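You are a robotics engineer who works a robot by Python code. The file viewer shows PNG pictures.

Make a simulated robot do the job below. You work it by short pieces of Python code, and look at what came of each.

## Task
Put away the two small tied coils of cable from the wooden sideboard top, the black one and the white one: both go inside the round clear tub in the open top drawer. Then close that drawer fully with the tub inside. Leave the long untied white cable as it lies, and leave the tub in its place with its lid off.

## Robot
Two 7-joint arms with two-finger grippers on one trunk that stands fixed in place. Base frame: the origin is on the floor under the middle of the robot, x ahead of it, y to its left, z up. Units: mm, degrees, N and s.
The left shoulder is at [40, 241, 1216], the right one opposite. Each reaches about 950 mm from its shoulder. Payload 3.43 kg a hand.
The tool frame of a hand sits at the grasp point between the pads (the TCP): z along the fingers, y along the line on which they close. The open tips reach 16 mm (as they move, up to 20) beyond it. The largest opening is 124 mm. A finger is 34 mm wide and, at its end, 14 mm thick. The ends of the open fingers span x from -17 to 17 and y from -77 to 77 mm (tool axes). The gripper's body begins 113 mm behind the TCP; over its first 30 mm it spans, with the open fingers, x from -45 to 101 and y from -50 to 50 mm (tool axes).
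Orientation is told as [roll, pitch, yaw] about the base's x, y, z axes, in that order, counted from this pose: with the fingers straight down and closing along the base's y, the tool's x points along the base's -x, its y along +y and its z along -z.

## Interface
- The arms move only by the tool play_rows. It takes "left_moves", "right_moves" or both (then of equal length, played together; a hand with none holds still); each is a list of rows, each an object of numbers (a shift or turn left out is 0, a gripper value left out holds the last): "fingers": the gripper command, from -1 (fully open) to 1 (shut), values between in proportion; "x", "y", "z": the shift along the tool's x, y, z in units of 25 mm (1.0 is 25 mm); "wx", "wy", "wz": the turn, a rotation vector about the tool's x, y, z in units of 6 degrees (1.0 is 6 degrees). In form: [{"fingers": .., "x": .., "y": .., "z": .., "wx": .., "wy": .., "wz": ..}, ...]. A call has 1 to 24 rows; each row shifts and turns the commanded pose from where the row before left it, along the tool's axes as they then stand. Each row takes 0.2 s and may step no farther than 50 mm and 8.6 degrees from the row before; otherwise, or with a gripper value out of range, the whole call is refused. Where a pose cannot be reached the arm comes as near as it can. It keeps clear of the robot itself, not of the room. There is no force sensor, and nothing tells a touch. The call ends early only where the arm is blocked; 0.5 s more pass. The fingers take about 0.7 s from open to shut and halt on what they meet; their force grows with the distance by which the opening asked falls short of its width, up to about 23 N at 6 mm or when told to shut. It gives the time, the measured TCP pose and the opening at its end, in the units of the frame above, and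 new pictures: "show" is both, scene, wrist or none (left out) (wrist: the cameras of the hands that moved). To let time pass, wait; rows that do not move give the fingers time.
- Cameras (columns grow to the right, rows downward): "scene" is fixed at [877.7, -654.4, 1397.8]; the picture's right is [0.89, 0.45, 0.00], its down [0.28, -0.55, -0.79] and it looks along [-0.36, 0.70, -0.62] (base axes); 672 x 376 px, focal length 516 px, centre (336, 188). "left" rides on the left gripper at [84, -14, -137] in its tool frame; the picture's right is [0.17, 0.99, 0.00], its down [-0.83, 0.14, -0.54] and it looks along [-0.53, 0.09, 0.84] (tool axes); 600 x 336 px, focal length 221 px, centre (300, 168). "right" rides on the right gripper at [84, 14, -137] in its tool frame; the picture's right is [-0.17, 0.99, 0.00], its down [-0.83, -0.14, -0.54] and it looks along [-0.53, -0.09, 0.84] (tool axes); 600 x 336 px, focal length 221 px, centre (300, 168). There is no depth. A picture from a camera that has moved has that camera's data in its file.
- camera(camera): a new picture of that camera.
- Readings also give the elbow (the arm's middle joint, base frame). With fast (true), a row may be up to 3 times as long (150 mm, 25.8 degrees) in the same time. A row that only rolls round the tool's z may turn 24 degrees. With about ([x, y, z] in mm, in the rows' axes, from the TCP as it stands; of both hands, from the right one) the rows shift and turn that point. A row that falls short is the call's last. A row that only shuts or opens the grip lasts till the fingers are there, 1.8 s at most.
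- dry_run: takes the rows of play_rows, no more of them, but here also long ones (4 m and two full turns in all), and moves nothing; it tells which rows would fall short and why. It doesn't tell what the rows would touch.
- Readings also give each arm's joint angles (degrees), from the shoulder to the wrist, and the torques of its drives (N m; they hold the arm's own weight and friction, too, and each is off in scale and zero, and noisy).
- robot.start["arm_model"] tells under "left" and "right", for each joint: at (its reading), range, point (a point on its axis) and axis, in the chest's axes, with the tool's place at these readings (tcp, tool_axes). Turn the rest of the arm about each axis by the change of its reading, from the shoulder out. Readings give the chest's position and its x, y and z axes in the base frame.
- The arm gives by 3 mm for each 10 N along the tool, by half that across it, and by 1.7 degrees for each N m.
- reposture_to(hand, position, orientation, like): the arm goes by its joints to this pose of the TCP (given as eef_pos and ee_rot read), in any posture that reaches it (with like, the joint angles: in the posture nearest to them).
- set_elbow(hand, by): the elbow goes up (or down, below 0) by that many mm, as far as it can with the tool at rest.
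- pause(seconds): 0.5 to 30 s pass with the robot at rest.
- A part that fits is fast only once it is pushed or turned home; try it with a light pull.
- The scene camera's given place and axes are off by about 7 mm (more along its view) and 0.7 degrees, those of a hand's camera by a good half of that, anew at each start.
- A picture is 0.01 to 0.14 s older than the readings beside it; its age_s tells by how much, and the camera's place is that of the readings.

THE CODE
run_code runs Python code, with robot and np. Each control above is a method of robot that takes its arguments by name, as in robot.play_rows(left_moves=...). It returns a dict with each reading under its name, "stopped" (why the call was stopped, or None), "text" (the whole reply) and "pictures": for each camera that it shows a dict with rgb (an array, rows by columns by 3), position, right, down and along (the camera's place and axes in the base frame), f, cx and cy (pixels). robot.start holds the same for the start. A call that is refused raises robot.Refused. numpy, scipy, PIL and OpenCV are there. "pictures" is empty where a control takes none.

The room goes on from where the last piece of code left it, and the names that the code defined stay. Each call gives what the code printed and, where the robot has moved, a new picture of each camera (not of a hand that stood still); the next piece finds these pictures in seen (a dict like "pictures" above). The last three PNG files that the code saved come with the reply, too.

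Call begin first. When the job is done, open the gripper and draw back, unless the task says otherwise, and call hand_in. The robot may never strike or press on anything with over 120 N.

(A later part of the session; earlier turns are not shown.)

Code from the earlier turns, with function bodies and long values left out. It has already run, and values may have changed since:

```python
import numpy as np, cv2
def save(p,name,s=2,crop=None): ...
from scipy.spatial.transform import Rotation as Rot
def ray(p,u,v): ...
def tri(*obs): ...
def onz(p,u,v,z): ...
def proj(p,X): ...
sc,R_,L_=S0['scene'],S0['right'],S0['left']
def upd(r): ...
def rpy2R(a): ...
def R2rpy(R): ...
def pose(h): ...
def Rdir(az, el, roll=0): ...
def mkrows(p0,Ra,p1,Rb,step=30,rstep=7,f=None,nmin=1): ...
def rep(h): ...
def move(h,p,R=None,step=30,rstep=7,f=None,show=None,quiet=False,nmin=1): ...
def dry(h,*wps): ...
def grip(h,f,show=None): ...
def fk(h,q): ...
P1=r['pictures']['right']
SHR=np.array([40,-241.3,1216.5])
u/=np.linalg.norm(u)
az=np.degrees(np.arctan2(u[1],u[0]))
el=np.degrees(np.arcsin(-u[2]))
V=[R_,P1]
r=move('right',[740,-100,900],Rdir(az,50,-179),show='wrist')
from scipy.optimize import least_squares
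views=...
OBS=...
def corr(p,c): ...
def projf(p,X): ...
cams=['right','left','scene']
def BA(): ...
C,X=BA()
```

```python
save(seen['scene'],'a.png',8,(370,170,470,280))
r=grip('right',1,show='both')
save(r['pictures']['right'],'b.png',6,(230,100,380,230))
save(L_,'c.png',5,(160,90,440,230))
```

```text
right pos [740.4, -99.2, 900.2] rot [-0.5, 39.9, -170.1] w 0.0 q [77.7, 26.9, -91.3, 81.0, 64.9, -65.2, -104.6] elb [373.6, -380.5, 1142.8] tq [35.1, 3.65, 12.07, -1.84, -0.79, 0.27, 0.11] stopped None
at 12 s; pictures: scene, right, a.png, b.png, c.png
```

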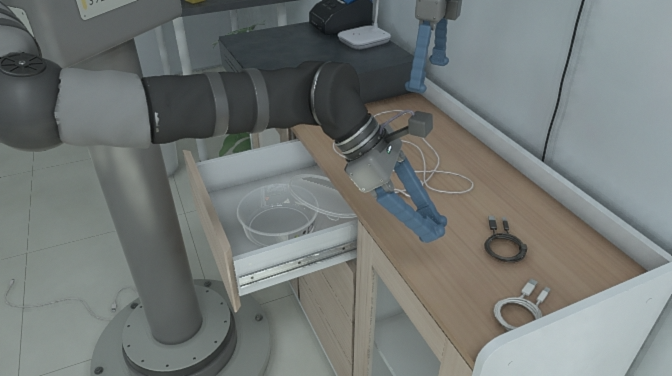

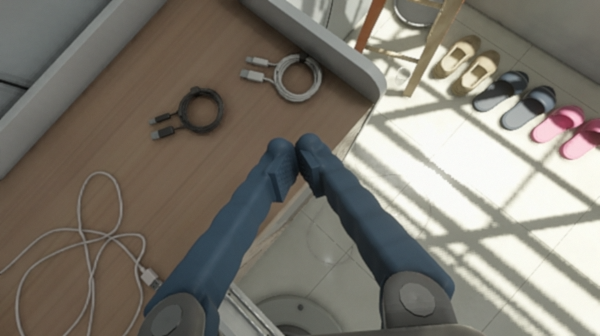

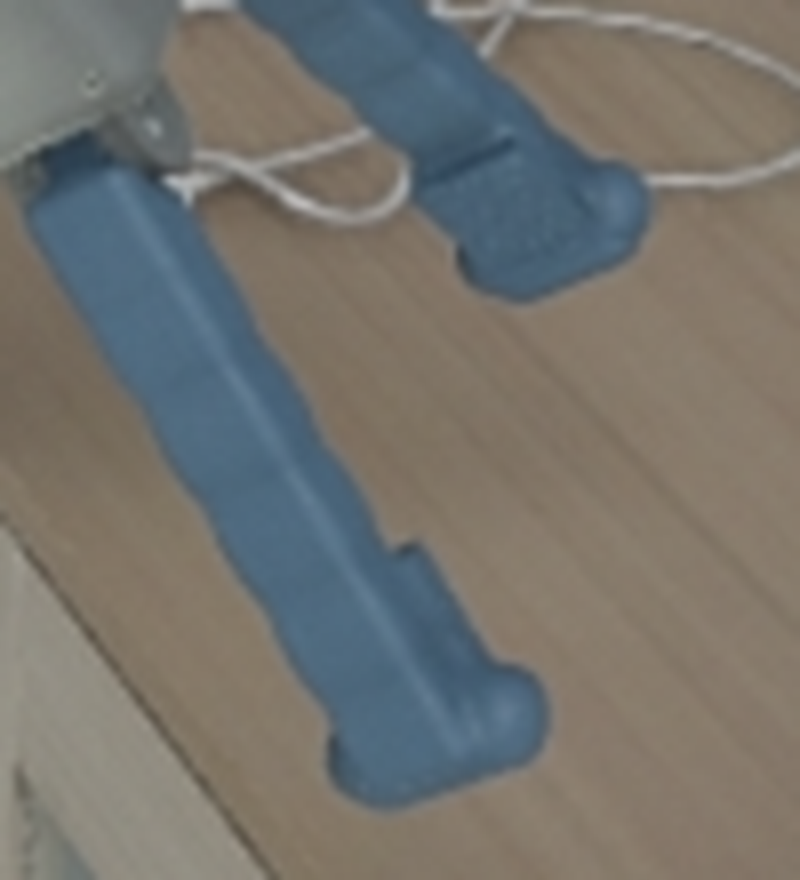

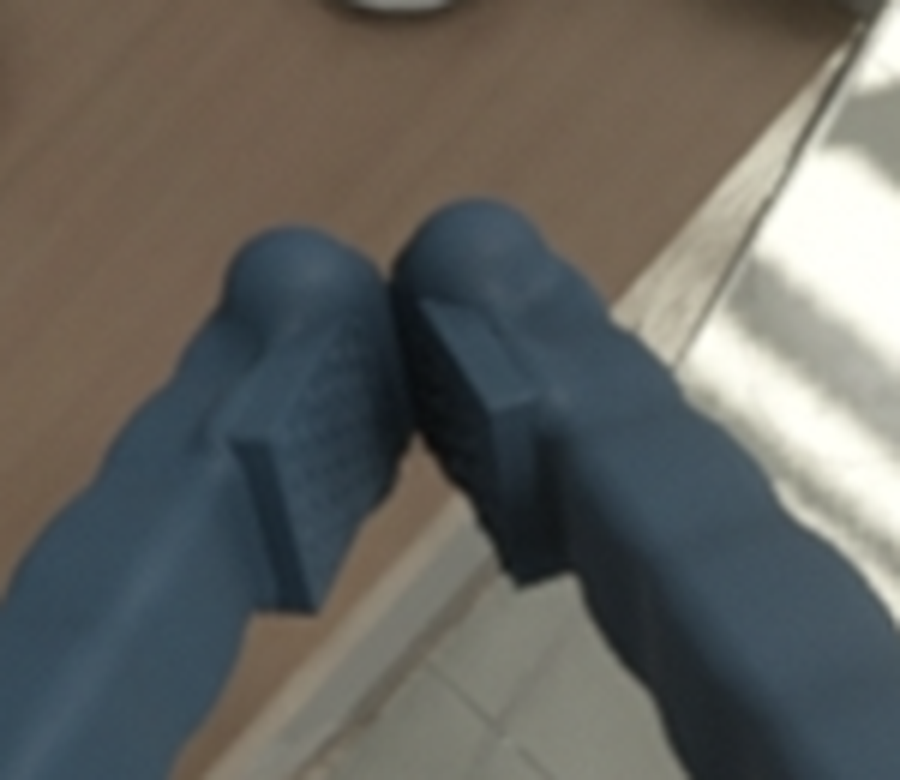

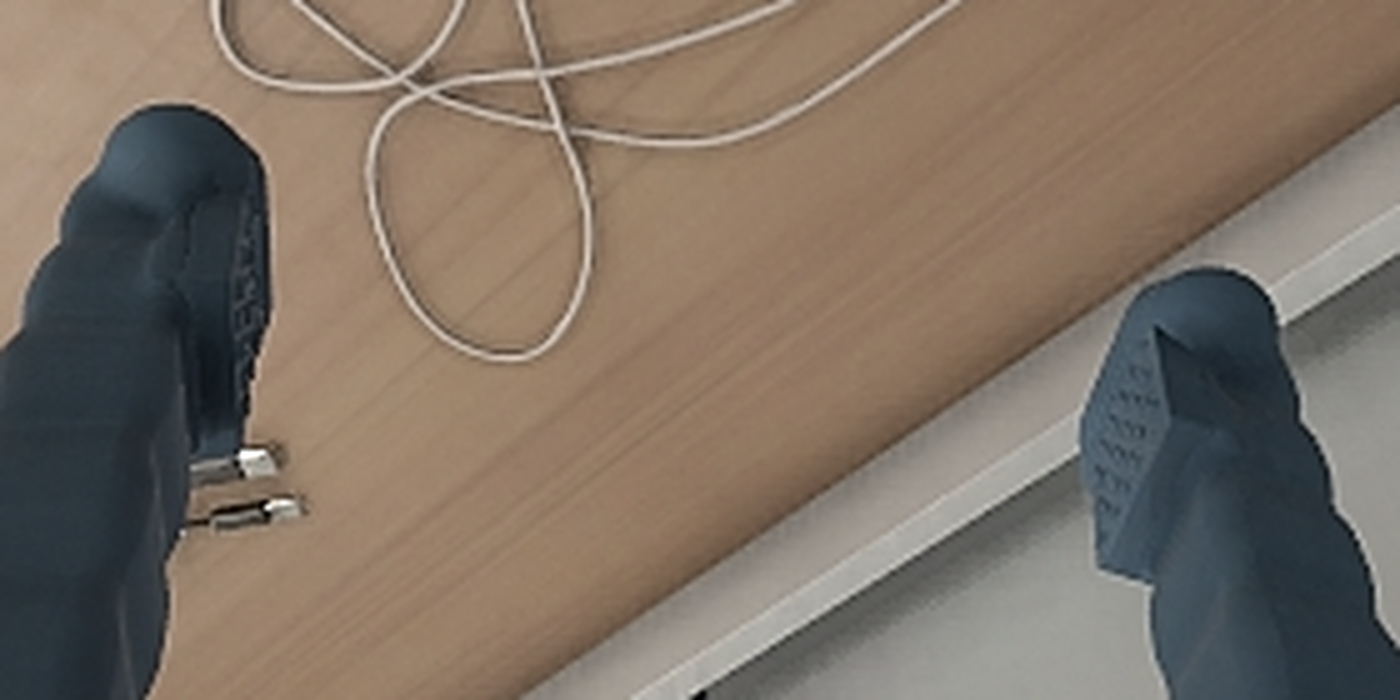

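```python
def cal(p,h): return corr(p,C[h])
azw=11.0
def polar(S,az,rh,z): return np.array([S[0]+rh*np.cos(np.radians(az)),S[1]+rh*np.sin(np.radians(az)),z])
r=move('right',polar(SHR,azw,780,850),Rdir(azw,35,180),step=20,rstep=4)
r=move('right',polar(SHR,azw,825,805),Rdir(azw,28,180),step=12,rstep=3,show='both')
A1=r['pictures']['right'];save(A1,'a.png',5,(200,60,420,240));save(r['pictures']['scene'],'b.png',6,(440,230,600,360))
```

```text
right pos [805.6, -92.4, 850.1] rot [-0.2, 54.9, -169.5] w 0.0 q [68.6, 20.7, -90.0, 65.4, 34.7, -44.1, -101.2] elb [370.8, -341.6, 1088.5] tq [35.77, 3.31, 11.17, -1.24, -0.83, 0.37, 0.13] stopped None
right pos [852.2, -83.5, 804.3] rot [0.1, 62.0, -169.0] w 0.0 q [62.9, 9.1, -87.3, 39.9, 12.2, -24.7, -96.9] elb [367.1, -269.4, 1048.5] tq [36.85, 2.31, 8.38, -0.89, -0.64, 0.06, 0.11] stopped None
at 15 s; pictures: scene, right, a.png, b.png
```

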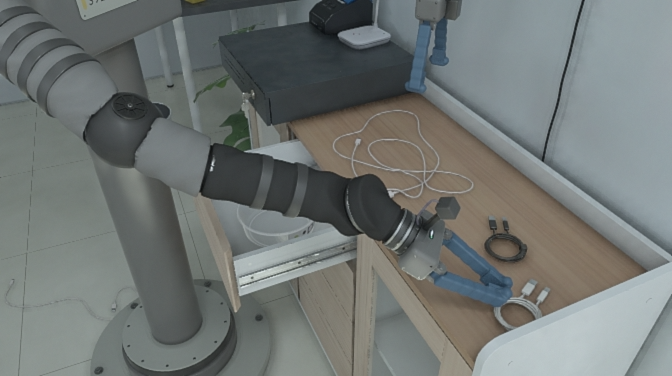

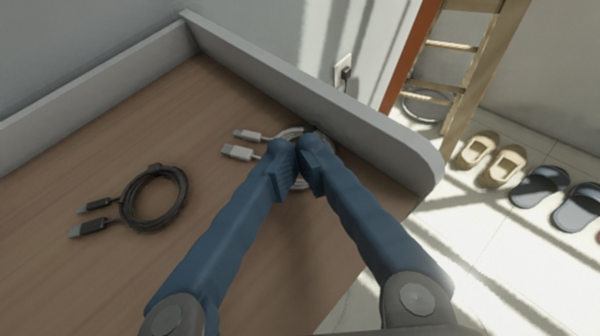

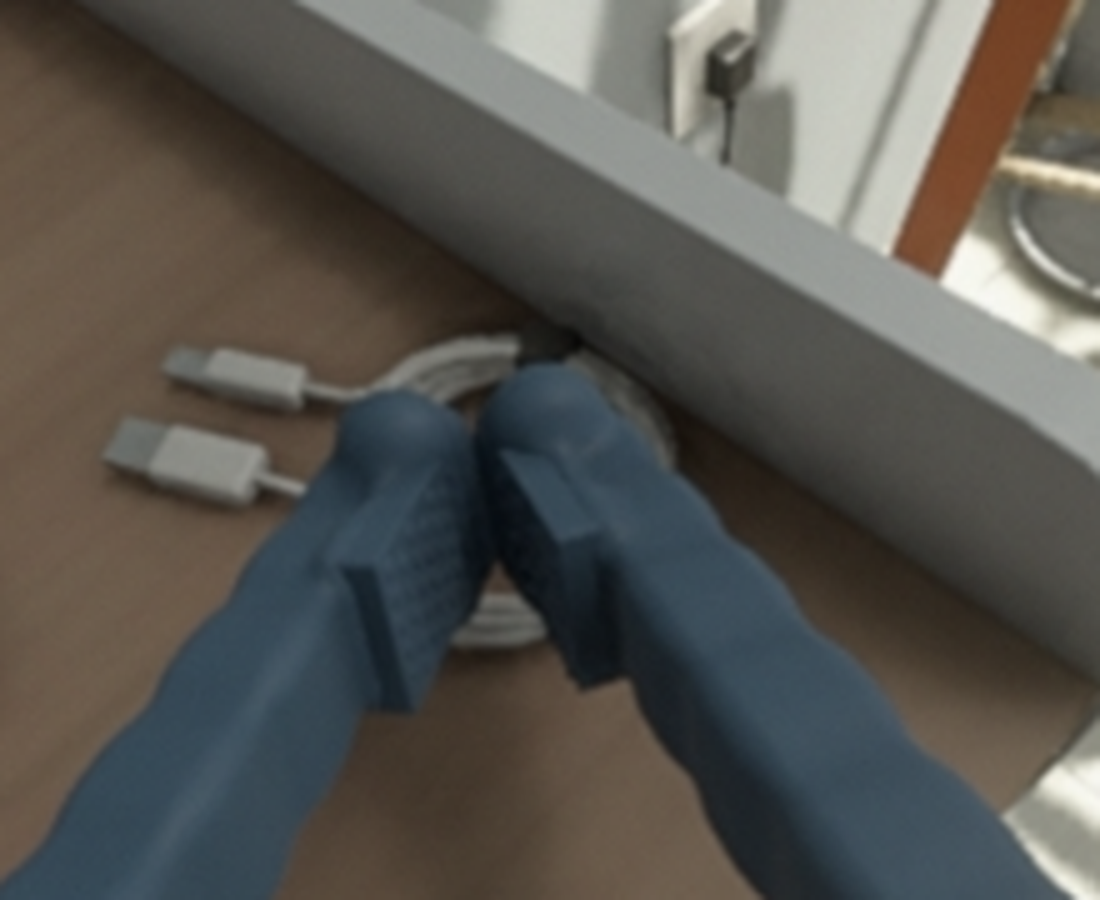

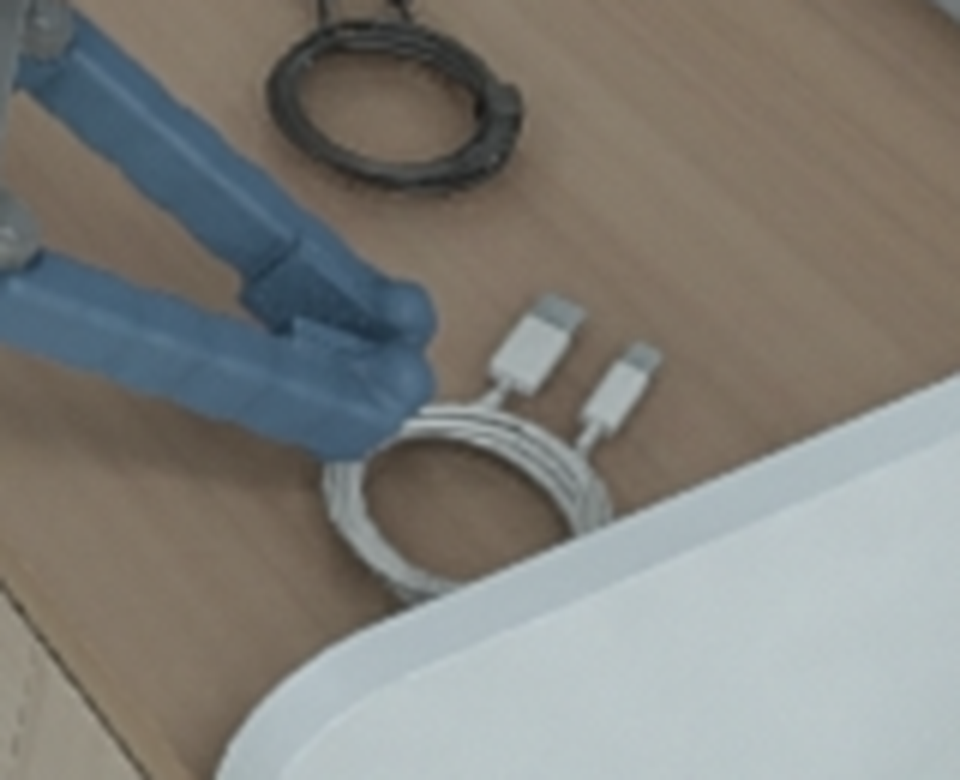

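```python
views['a1']=(A1,'right')
OBS['wp']['a1']=(223.2,148);OBS['bc']['a1']=(153.7,197.5);OBS['bp']['a1']=(69.3,231)
OBS['wc']['v3']=(270.5,97.3)
del OBS['FR']['v1'];del OBS['BR'];del OBS['x1']['v1']
C,X=BA()
a1=cal(A1,'right')
for z in (752,756,760):
    for v in (178.5,184,189.5):
        p=onz(a1,300,v,z);print(z,v,p,np.hypot(*(p-SHR)[:2]).round(1))
p,R=pose('right')
for s in (1,-1):
  for t in(1,-1):
    q=p+R@np.array([10*t,7*s,10]);print(s,t,q.round(1),proj(a1,q),(proj(cal(sc,'scene'),q)-[440,230])*6)
save(A1,'a.png',5,(50,110,280,260))
```

```text
right [ 1.4  -0.33 -1.27  0.26  0.43 -0.36]
left [-0.23  3.14  3.35 -0.16  0.18  0.06]
scene [-4.48  0.38 -5.23  0.58 -0.25  0.24]
wc [888.3 -75.4 759.4] [1.6 0.7 2.1] {'v0': [-1.0, -0.5], 'v1': [0.4, 0.1], 'v2': [0.0, 0.7], 'v3': [0.3, 0.6], 'v4': [0.3, -0.6], 'sc': [-0.6, 0.2], 'l0': [0.1, -0.0]}
bc [839.4  71.6 753. ] [1.3 1.5 2.2] {'v1': [0.4, -0.0], 'v2': [-0.0, 0.5], 'v3': [0.4, 0.2], 'v4': [0.3, -0.1], 'sc': [-0.1, 0.5], 'a1': [-0.1, -0.0]}
wp [899.7  13.5 754.7] [1.8 1.3 2.2] {'v1': [-0.0, 0.1], 'v2': [-0.3, 0.1], 'v3': [0.1, -0.3], 'v4': [0.7, -0.5], 'sc': [0.4, -0.1], 'a1': [-1.9, 0.9]}
bp [798.2 147.  754.5] [1.1 1.4 1.8] {'v2': [-0.5, -0.3], 'v3': [-0.3, 0.5], 'v4': [0.5, -1.2], 'sc': [1.2, -0.3], 'v0': [0.3, -1.2], 'l0': [-0.2, -0.1], 'a1': [-0.2, 0.4]}
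FR [ 855.5 -185.8  749.2] [1.8 0.7 2.3] {'v0': [-0.0, 1.0], 'v2': [-0.6, -0.1], 'v3': [0.3, 0.1], 'v4': [-0.4, -0.3], 'l0': [0.1, -0.2]}
usb [581.1 105.  753. ] [1.2 1.3 2.2] {'sc': [-0.1, 0.1], 'v0': [0.1, 0.0], 'l0': [-0.0, 0.1]}
x1 [643.1 193.9 753.4] [1.2 1.5 2.3] {'sc': [-0.4, -0.7], 'v0': [0.1, -0.4], 'v4': [0.2, -0.2], 'l0': [-0.1, 0.5]}
752 178.5 [868.5 -78.2 752. ] 844.4
752 184 [862.6 -78.9 752. ] 838.5
752 189.5 [856.9 -79.6 752. ] 832.7
756 178.5 [866.6 -79.  756. ] 842.4
756 184 [860.8 -79.7 756. ] 836.6
756 189.5 [855.2 -80.3 756. ] 830.9
760 178.5 [864.6 -79.8 760. ] 840.3
760 184 [859.  -80.4 760. ] 834.7
760 189.5 [853.5 -81.1 760. ] 829.1
1 1 [866.8 -87.8 808.4] [302.1 147.6] [405.  382.2]
1 -1 [857.6 -89.6 790.8] [305.9 169.8] [352.8 421.2]
-1 1 [864.2 -74.1 808.4] [283.8 150.2] [406.2 340.8]
-1 -1 [854.9 -75.9 790.8] [288.6 172.1] [354.6 380.4]
at 15 s; pictures: a.png
```

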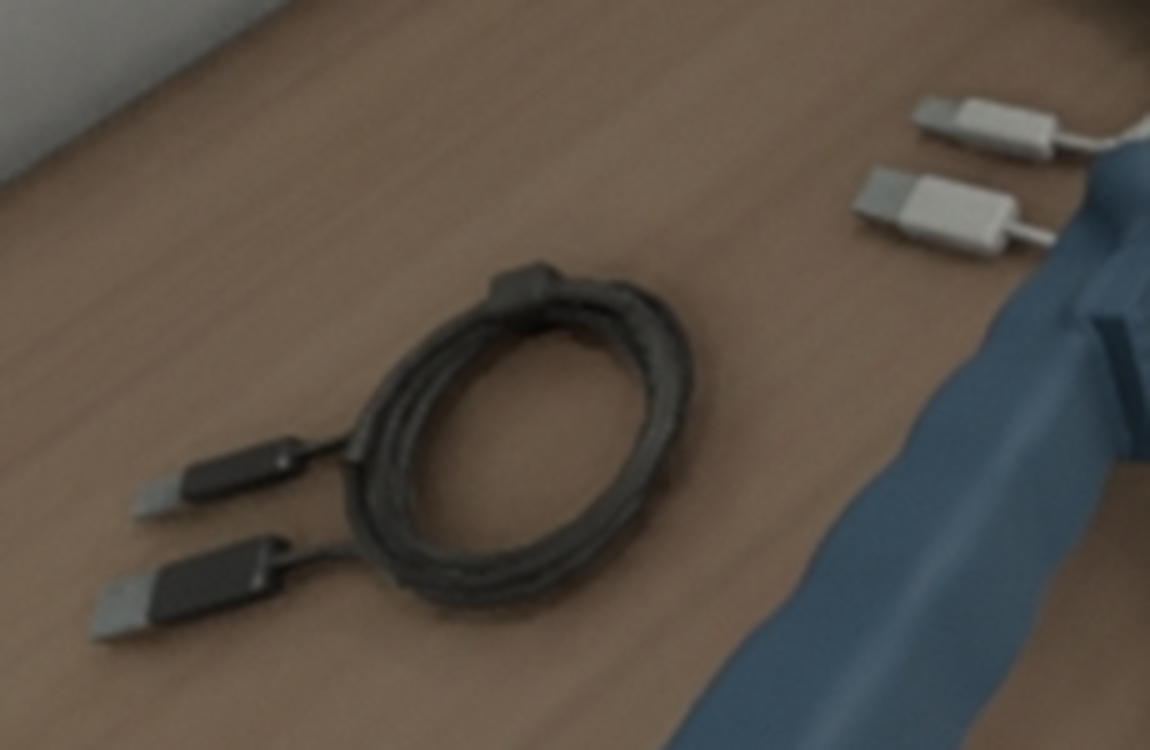

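```python
def onreach(S,az,d,z): 
    rh=np.sqrt(d*d-(S[2]-z)**2);return polar(S,az,rh,z)
p=onreach(SHR,azw,943,792);print(p)
r=move('right',p,Rdir(azw,27,180),step=4,rstep=1,show='both')
p,R=pose('right');print(np.linalg.norm(p-SHR),np.hypot(*(p-SHR)[:2]))
def look(r,h='right',c1=(200,60,420,240),c2=(440,230,600,360)):
    save(r['pictures'][h],'a.png',5,c1);save(r['pictures']['scene'],'b.png',6,c2)
look(r)
```

```text
[866.57948895 -80.62922341 792.        ]
right pos [864.6, -82.3, 792.8] rot [-0.5, 62.8, -169.0] w 0.0 q [62.4, 2.7, -87.1, 25.8, 6.4, -14.8, -96.8] elb [367.8, -228.5, 1046.4] tq [38.09, 1.84, 6.07, -1.51, -0.25, 0.16, 0.08] stopped None
940.6209916858119 839.7893545407682
at 16 s; pictures: scene, right, a.png, b.png
```

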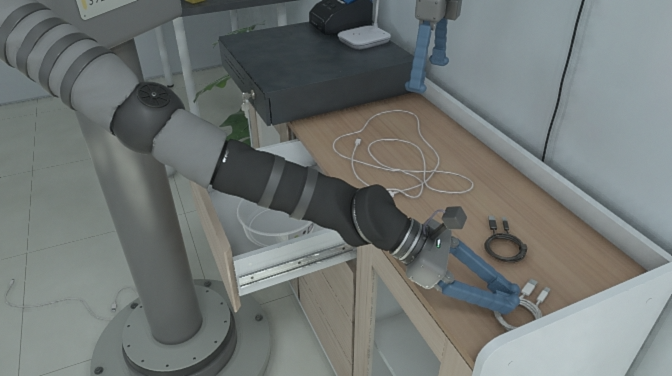

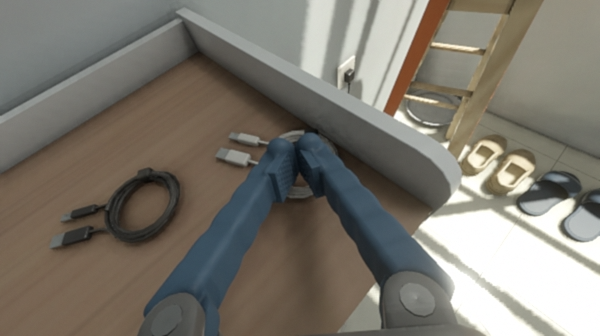

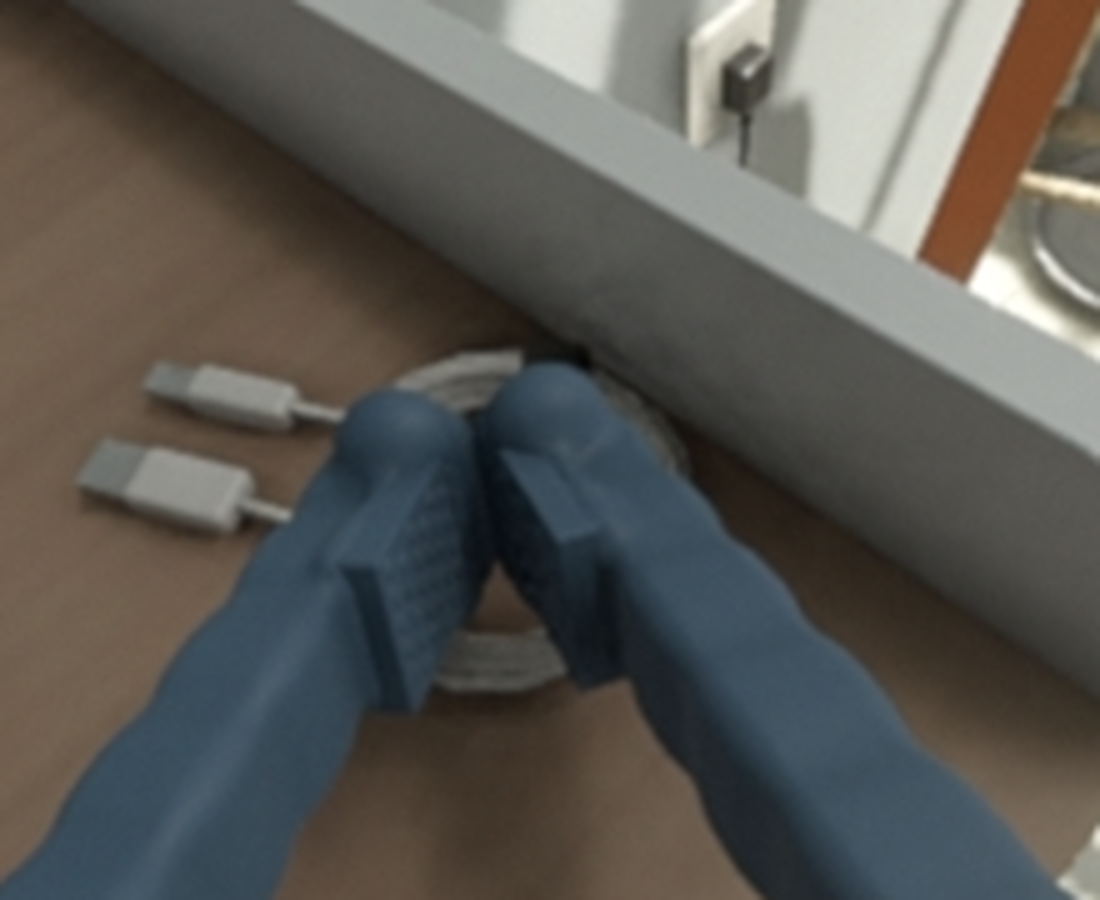

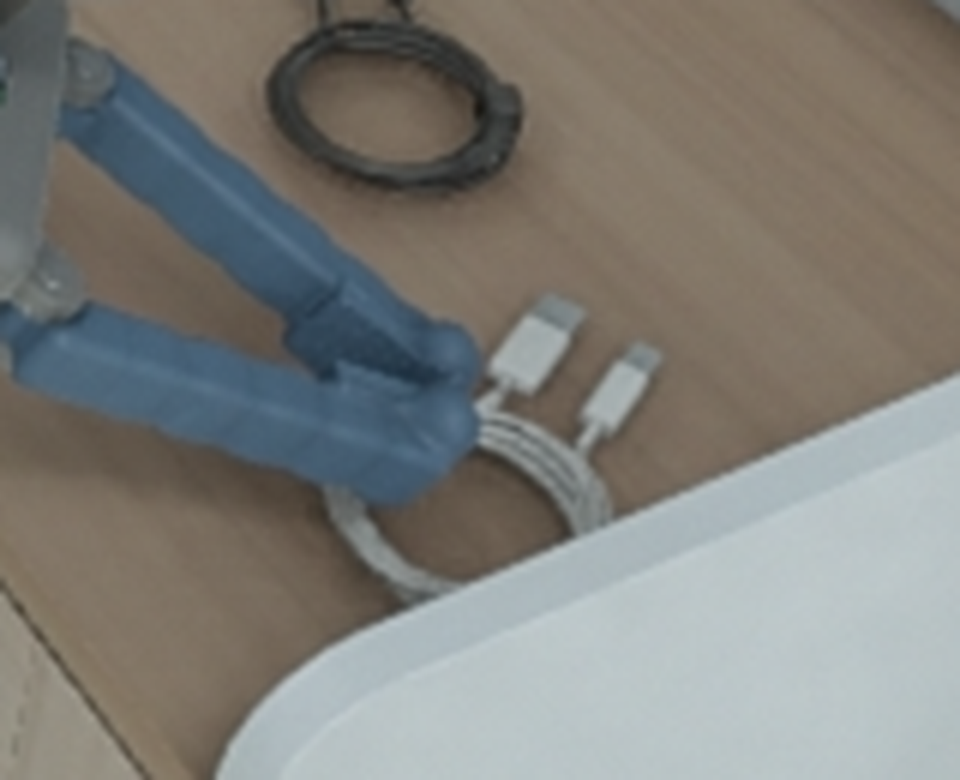

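```python
CMD={'right':[np.array([864.3,-81.4,793.2]),Rdir(azw,27.1,180)],'left':list(pose('left'))}
def move(h,p,R=None,step=30,rstep=7,f=None,show=None,quiet=False,nmin=1):
    p0,Ra=CMD[h]
    if R is None:R=Ra
    rows=mkrows(p0,Ra,p,R,step,rstep,f,nmin);ok=True
    for i in range(0,len(rows),24):
        kw={h+'_moves':rows[i:i+24]}
        if show and i+24>=len(rows):kw['show']=show
        r=upd(robot.play_rows(**kw))
        if r['stopped'] or 'short' in r['text']:
            print('STOPPED',r['stopped'],r['text']);ok=False;break
    CMD[h]=[np.array(p,float),R] if ok else list(pose(h))
    pm,Rm=pose(h)
    if not quiet:
        rep(h);print('   err',(pm-np.array(p)).round(1),np.degrees(Rot.from_matrix(Rm@R.T).as_rotvec()).round(1))
    return r
for z in (786,781):
    r=move('right',onreach(SHR,azw,944,z),Rdir(azw,27.5,180),step=2,rstep=1,show='both')
    p,R=pose('right');print(np.linalg.norm(p-SHR),np.hypot(*(p-SHR)[:2]))
look(r)
```

```text
right pos [865.8, -81.8, 784.8] rot [-0.4, 62.8, -168.9] w 0.0 q [62.0, -0.2, -86.6, 19.6, 3.5, -11.0, -96.4] elb [364.5, -208.1, 1044.9] tq [37.03, 1.86, 5.75, -1.81, -0.41, 0.28, 0.14] stopped None
   err [ 1.1 -0.8 -1.2] [ 0.2 -0.3  0.5]
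945.3839325903524 841.0623579735334
right pos [863.2, -81.8, 783.9] rot [-0.5, 63.1, -169.0] w 0.0 q [61.5, -0.3, -85.2, 19.4, 0.7, -10.9, -95.2] elb [361.2, -207.2, 1043.8] tq [30.21, 1.43, 4.85, -1.37, -0.02, 0.47, 0.14] stopped None
   err [ 1.  -0.3  2.9] [ 0.3 -0.5  0.4]
943.5259667862883 838.5096839035314
at 18 s; pictures: scene, right, a.png, b.png
```

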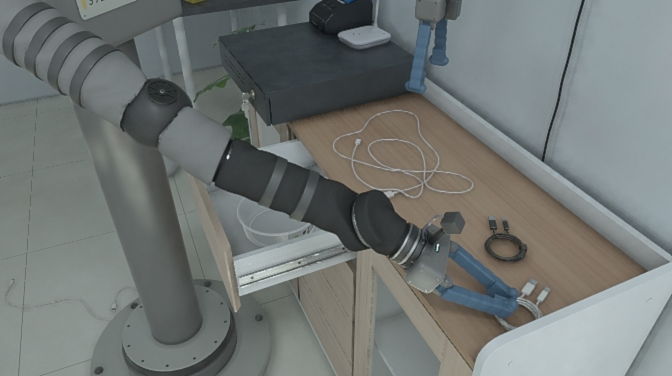

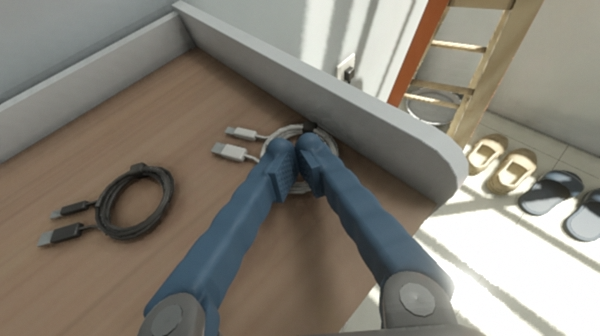

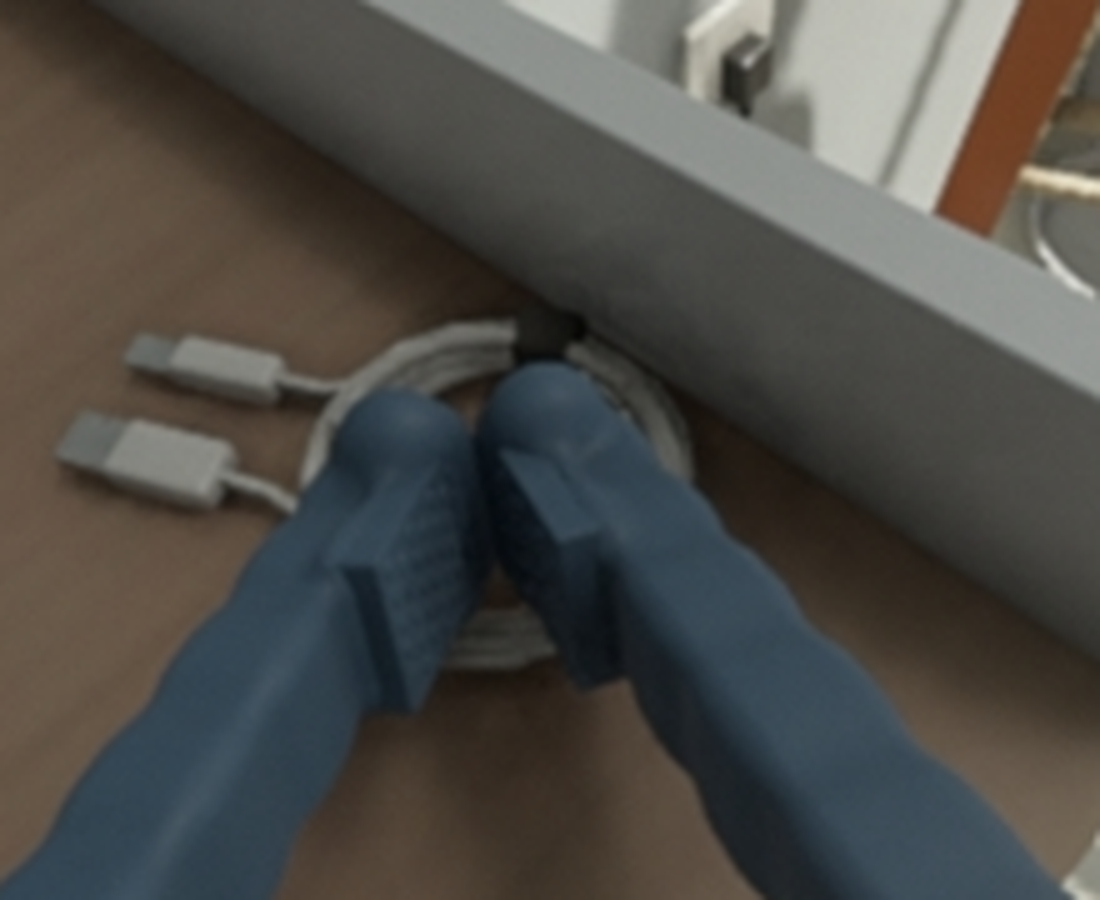

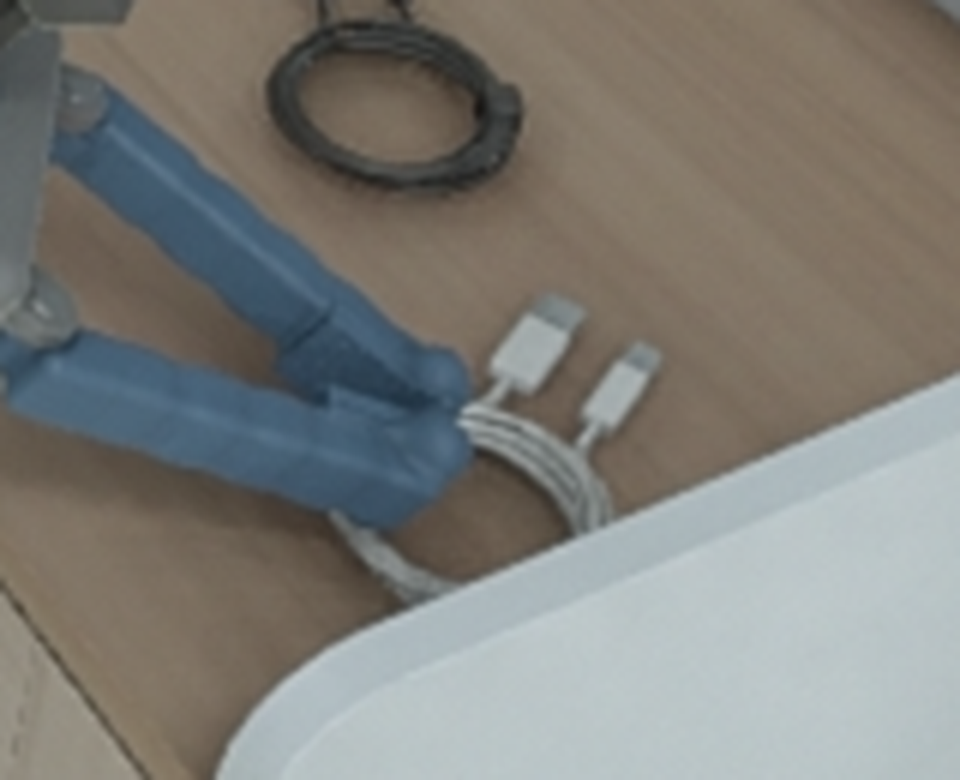

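```python
p=CMD['right'][0]+np.array([-25,0,1])
r=move('right',p,step=3,show='both');look(r)
```

```text
right pos [838.3, -81.9, 784.2] rot [-0.6, 63.1, -169.1] w 0.0 q [58.8, 9.5, -82.9, 41.0, 2.5, -24.2, -92.8] elb [357.1, -274.7, 1026.4] tq [29.23, 3.32, 6.83, -0.66, -0.07, 0.12, 0.12] stopped None
   err [ 1.1 -0.4  2.2] [ 0.4 -0.5  0.4]
at 21 s; pictures: scene, right, a.png, b.png
```

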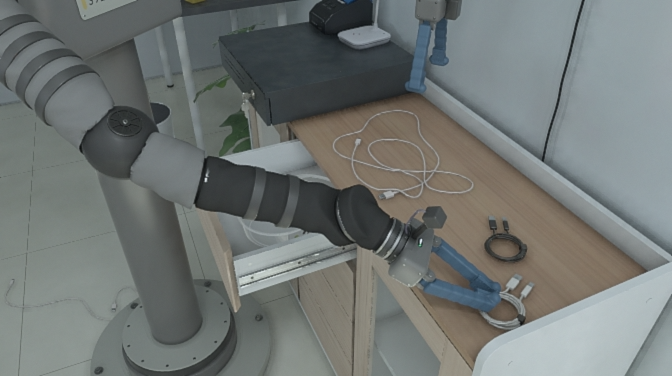

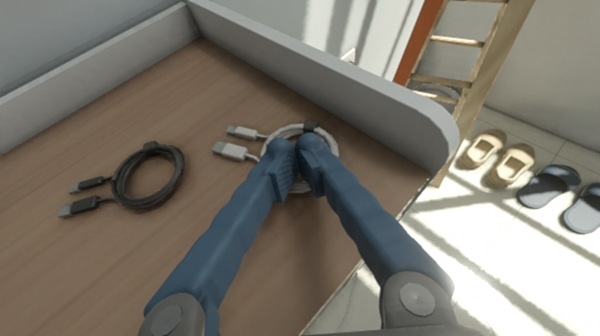

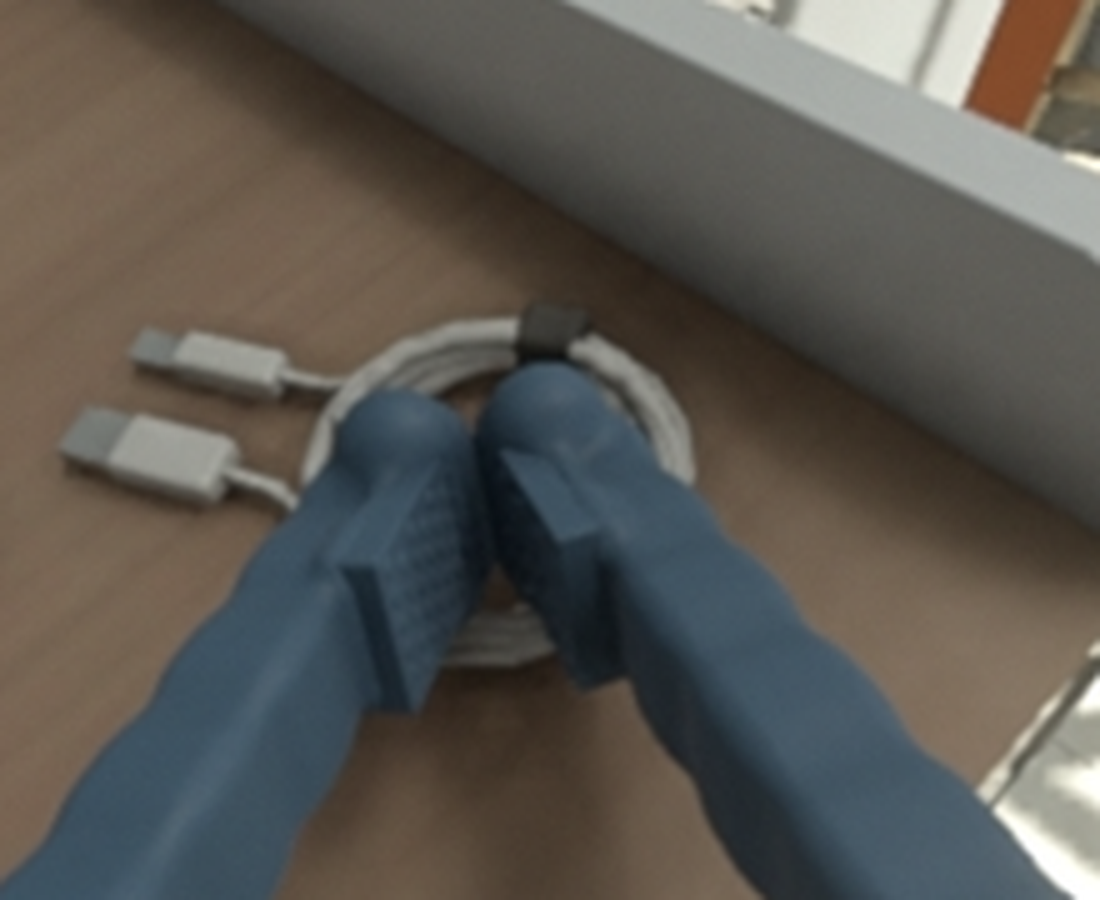

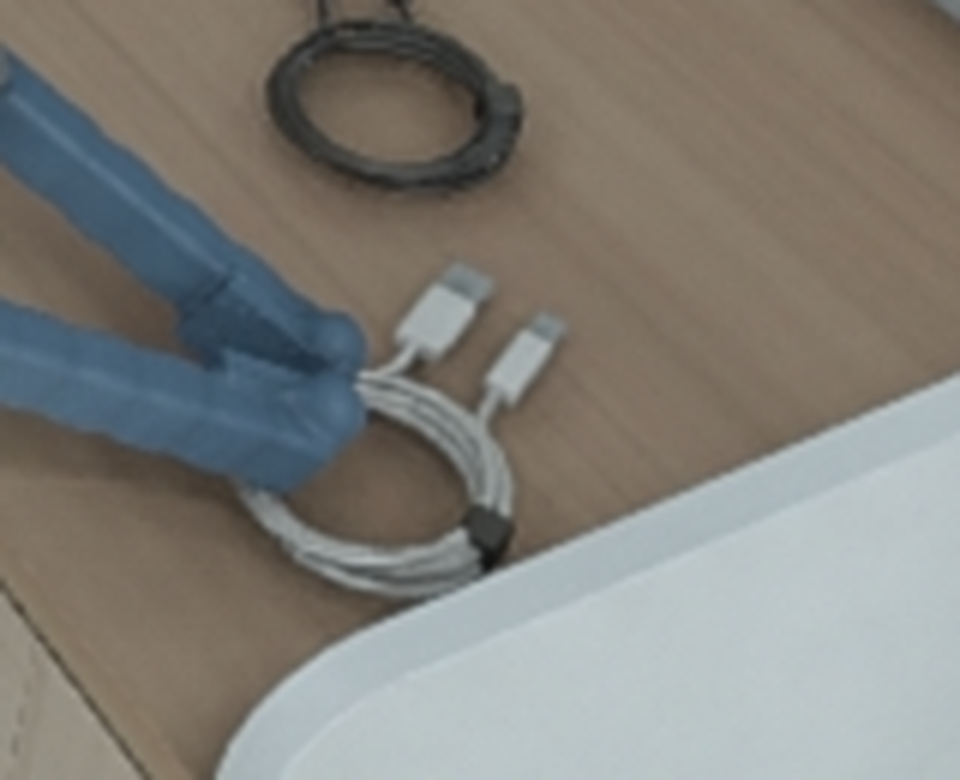

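```python
r=move('right',[775,-68,782.5],step=6)
r=move('right',[735,-40,782.5],step=6,show='both');look(r,c2=(380,190,540,330))
```

```text
right pos [777.8, -69.4, 783.2] rot [-0.5, 63.2, -168.9] w 0.0 q [53.2, 17.9, -79.9, 63.7, 2.4, -40.1, -88.7] elb [331.2, -325.9, 1006.3] tq [24.68, 3.57, 7.48, 0.0, 0.58, 0.18, 0.07] stopped None
   err [ 2.8 -1.4  0.7] [ 0.4 -0.6  0.5]
right pos [736.3, -41.5, 783.9] rot [-0.4, 63.2, -168.9] w 0.0 q [49.8, 18.6, -78.7, 72.5, 2.4, -49.1, -86.7] elb [318.5, -328.3, 988.4] tq [24.1, 2.24, 7.75, 0.74, 0.2, 0.39, 0.14] stopped None
   err [ 1.3 -1.5  1.4] [ 0.3 -0.7  0.5]
at 25 s; pictures: scene, right, a.png, b.png
```

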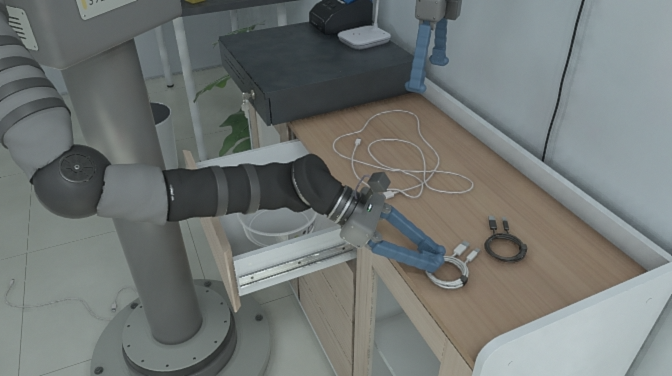

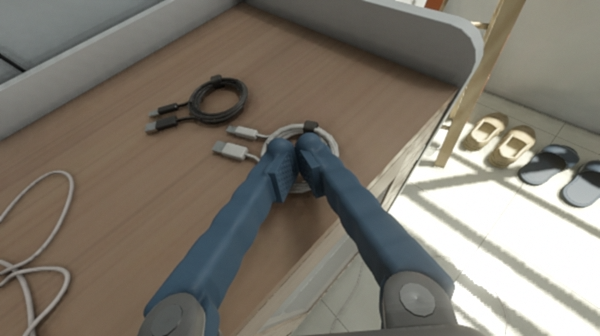

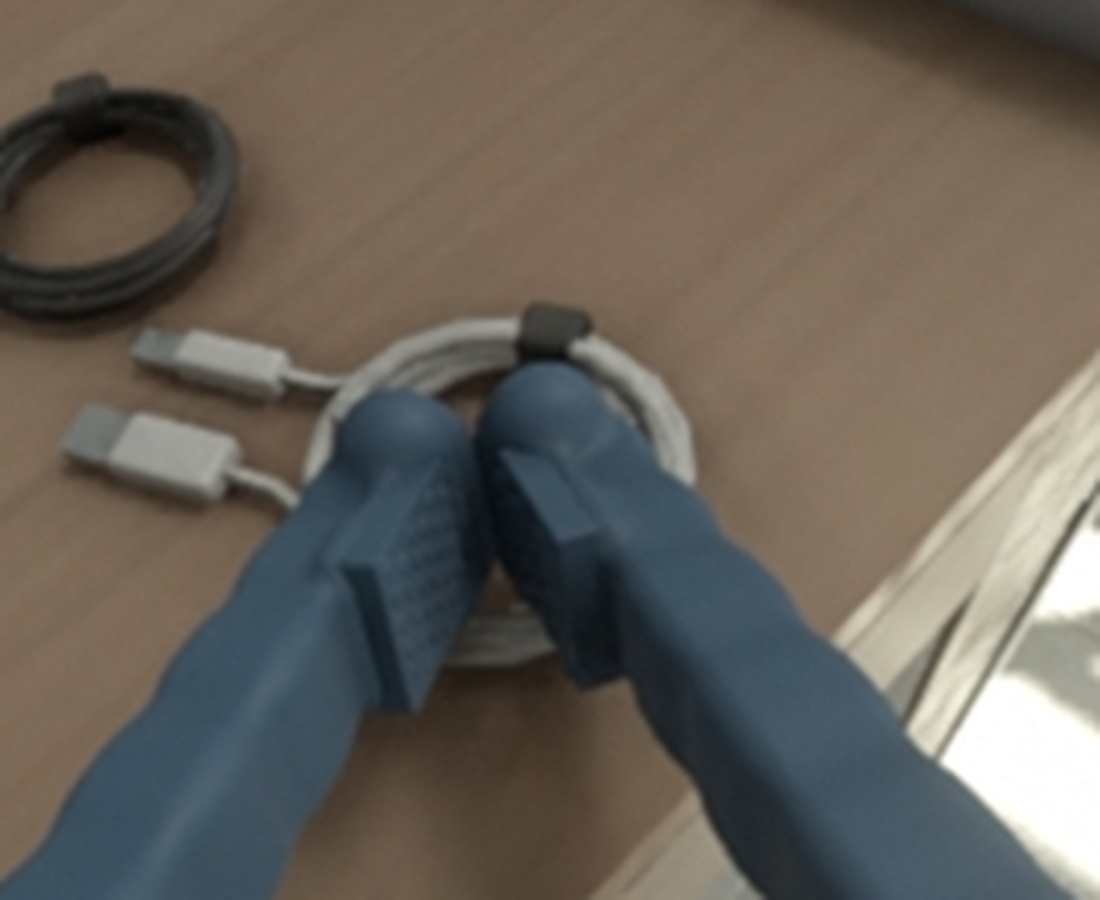

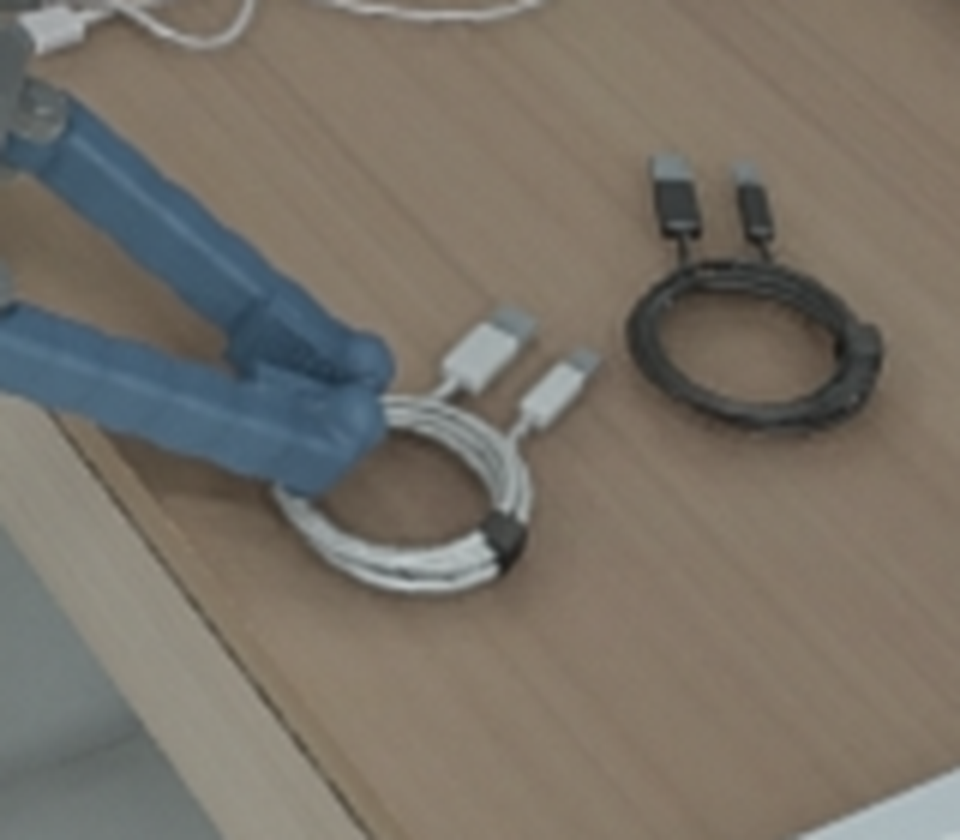

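```python
r=move('right',[672,18,782.5],step=6)
r=move('right',[672,18,840],step=10)
r=move('right',[660,10,870],Rdir(15,55,180),step=15,rstep=5,show='both')
A2=r['pictures']['right'];save(A2,'a.png',2);save(r['pictures']['scene'],'b.png',6,(380,170,540,310))
```

```text
right pos [674.5, 17.1, 782.9] rot [-0.3, 63.3, -168.8] w 0.0 q [44.1, 15.5, -77.4, 81.4, 1.3, -62.2, -83.8] elb [293.9, -308.2, 962.2] tq [20.01, 1.4, 6.62, 1.07, 0.61, 0.63, 0.18] stopped None
   err [ 2.5 -0.9  0.4] [ 0.3 -0.8  0.5]
right pos [672.9, 17.9, 837.7] rot [-0.5, 62.9, -169.1] w 0.0 q [47.2, 17.6, -75.7, 89.6, 9.9, -69.5, -86.7] elb [308.5, -324.6, 980.4] tq [28.91, 2.36, 10.64, 1.88, -1.13, -0.19, 0.05] stopped None
   err [ 0.9 -0.1 -2.3] [ 0.3 -0.3  0.3]
right pos [660.8, 9.2, 868.4] rot [-0.2, 35.5, -164.9] w 0.0 q [58.8, 16.2, -70.0, 87.6, 58.6, -88.5, -103.4] elb [352.4, -314.8, 1037.9] tq [32.37, 2.03, 11.26, 0.64, -0.7, 0.14, 0.08] stopped None
   err [ 0.8 -0.8 -1.6] [ 0.3 -0.4  0.2]
at 32 s; pictures: scene, right, a.png, b.png
```

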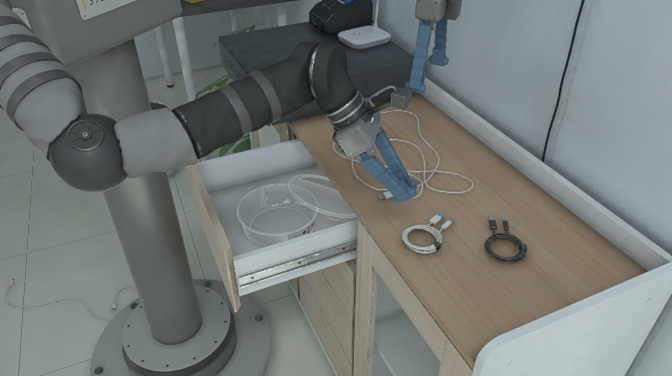

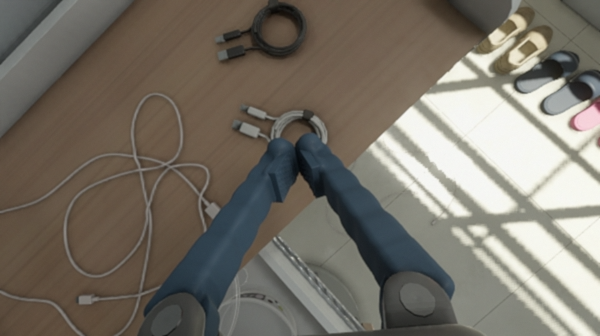

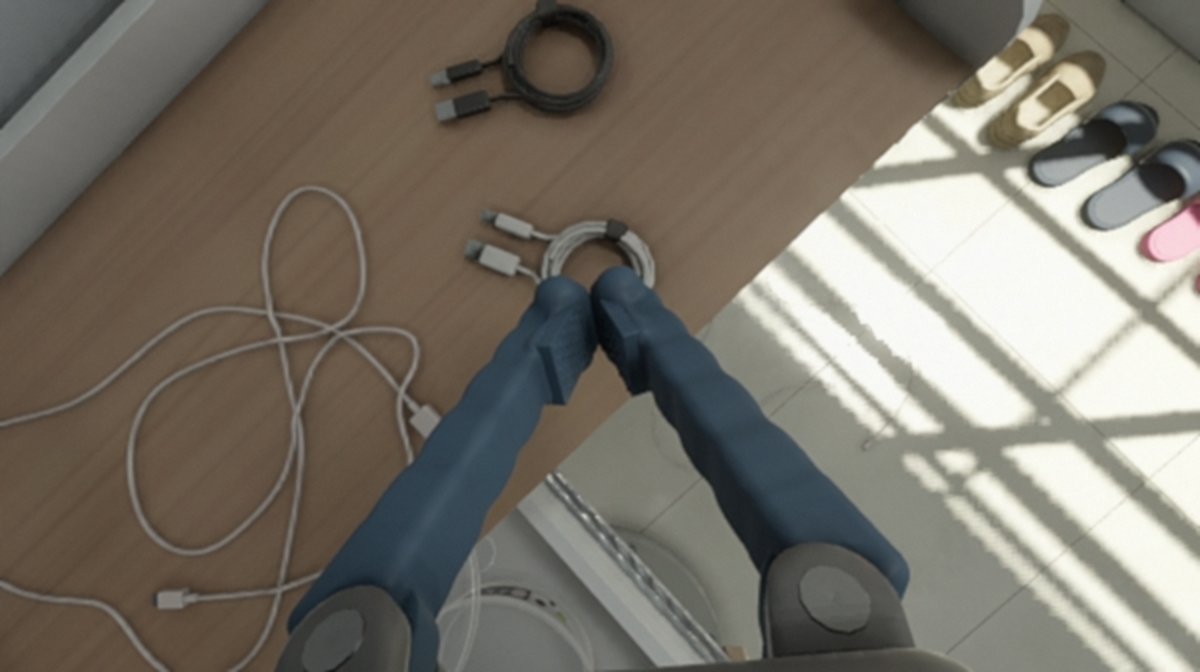

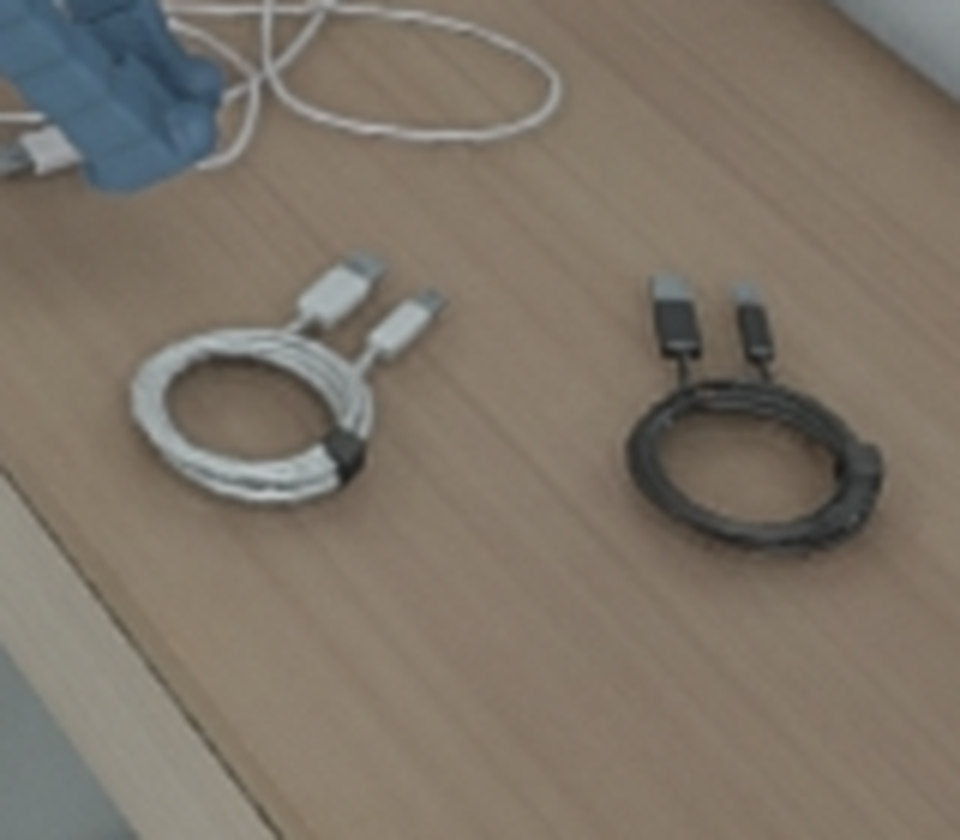

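```python
r=move('right',[520,30,880],Rdir(15,75,180),f=-1,show='wrist');T1=r['pictures']['right']
r=move('right',[390,20,830],Rdir(15,88,180),show='both');T2=r['pictures']['right']
save(T1,'a.png',2);save(T2,'b.png',2)
```

```text
right pos [522.3, 28.4, 877.2] rot [0.1, 15.6, -164.8] w 124.2 q [62.5, 14.6, -73.7, 99.8, 89.7, -116.7, -79.7] elb [366.4, -303.2, 1056.7] tq [29.96, 1.78, 10.98, 0.14, -0.5, -0.09, 0.11] stopped None
   err [ 2.3 -1.6 -2.8] [ 0.1 -0.6  0.2]
right pos [390.8, 18.4, 827.1] rot [0.1, 2.7, -165.0] w 124.2 q [59.9, 16.6, -82.6, 110.8, 100.9, -120.5, -64.0] elb [352.8, -315.5, 1037.7] tq [26.43, 1.76, 10.56, 0.23, -0.11, -0.14, 0.08] stopped None
   err [ 0.8 -1.6 -2.9] [ 0.1 -0.7 -0. ]
at 35 s; pictures: scene, right, a.png, b.png
```

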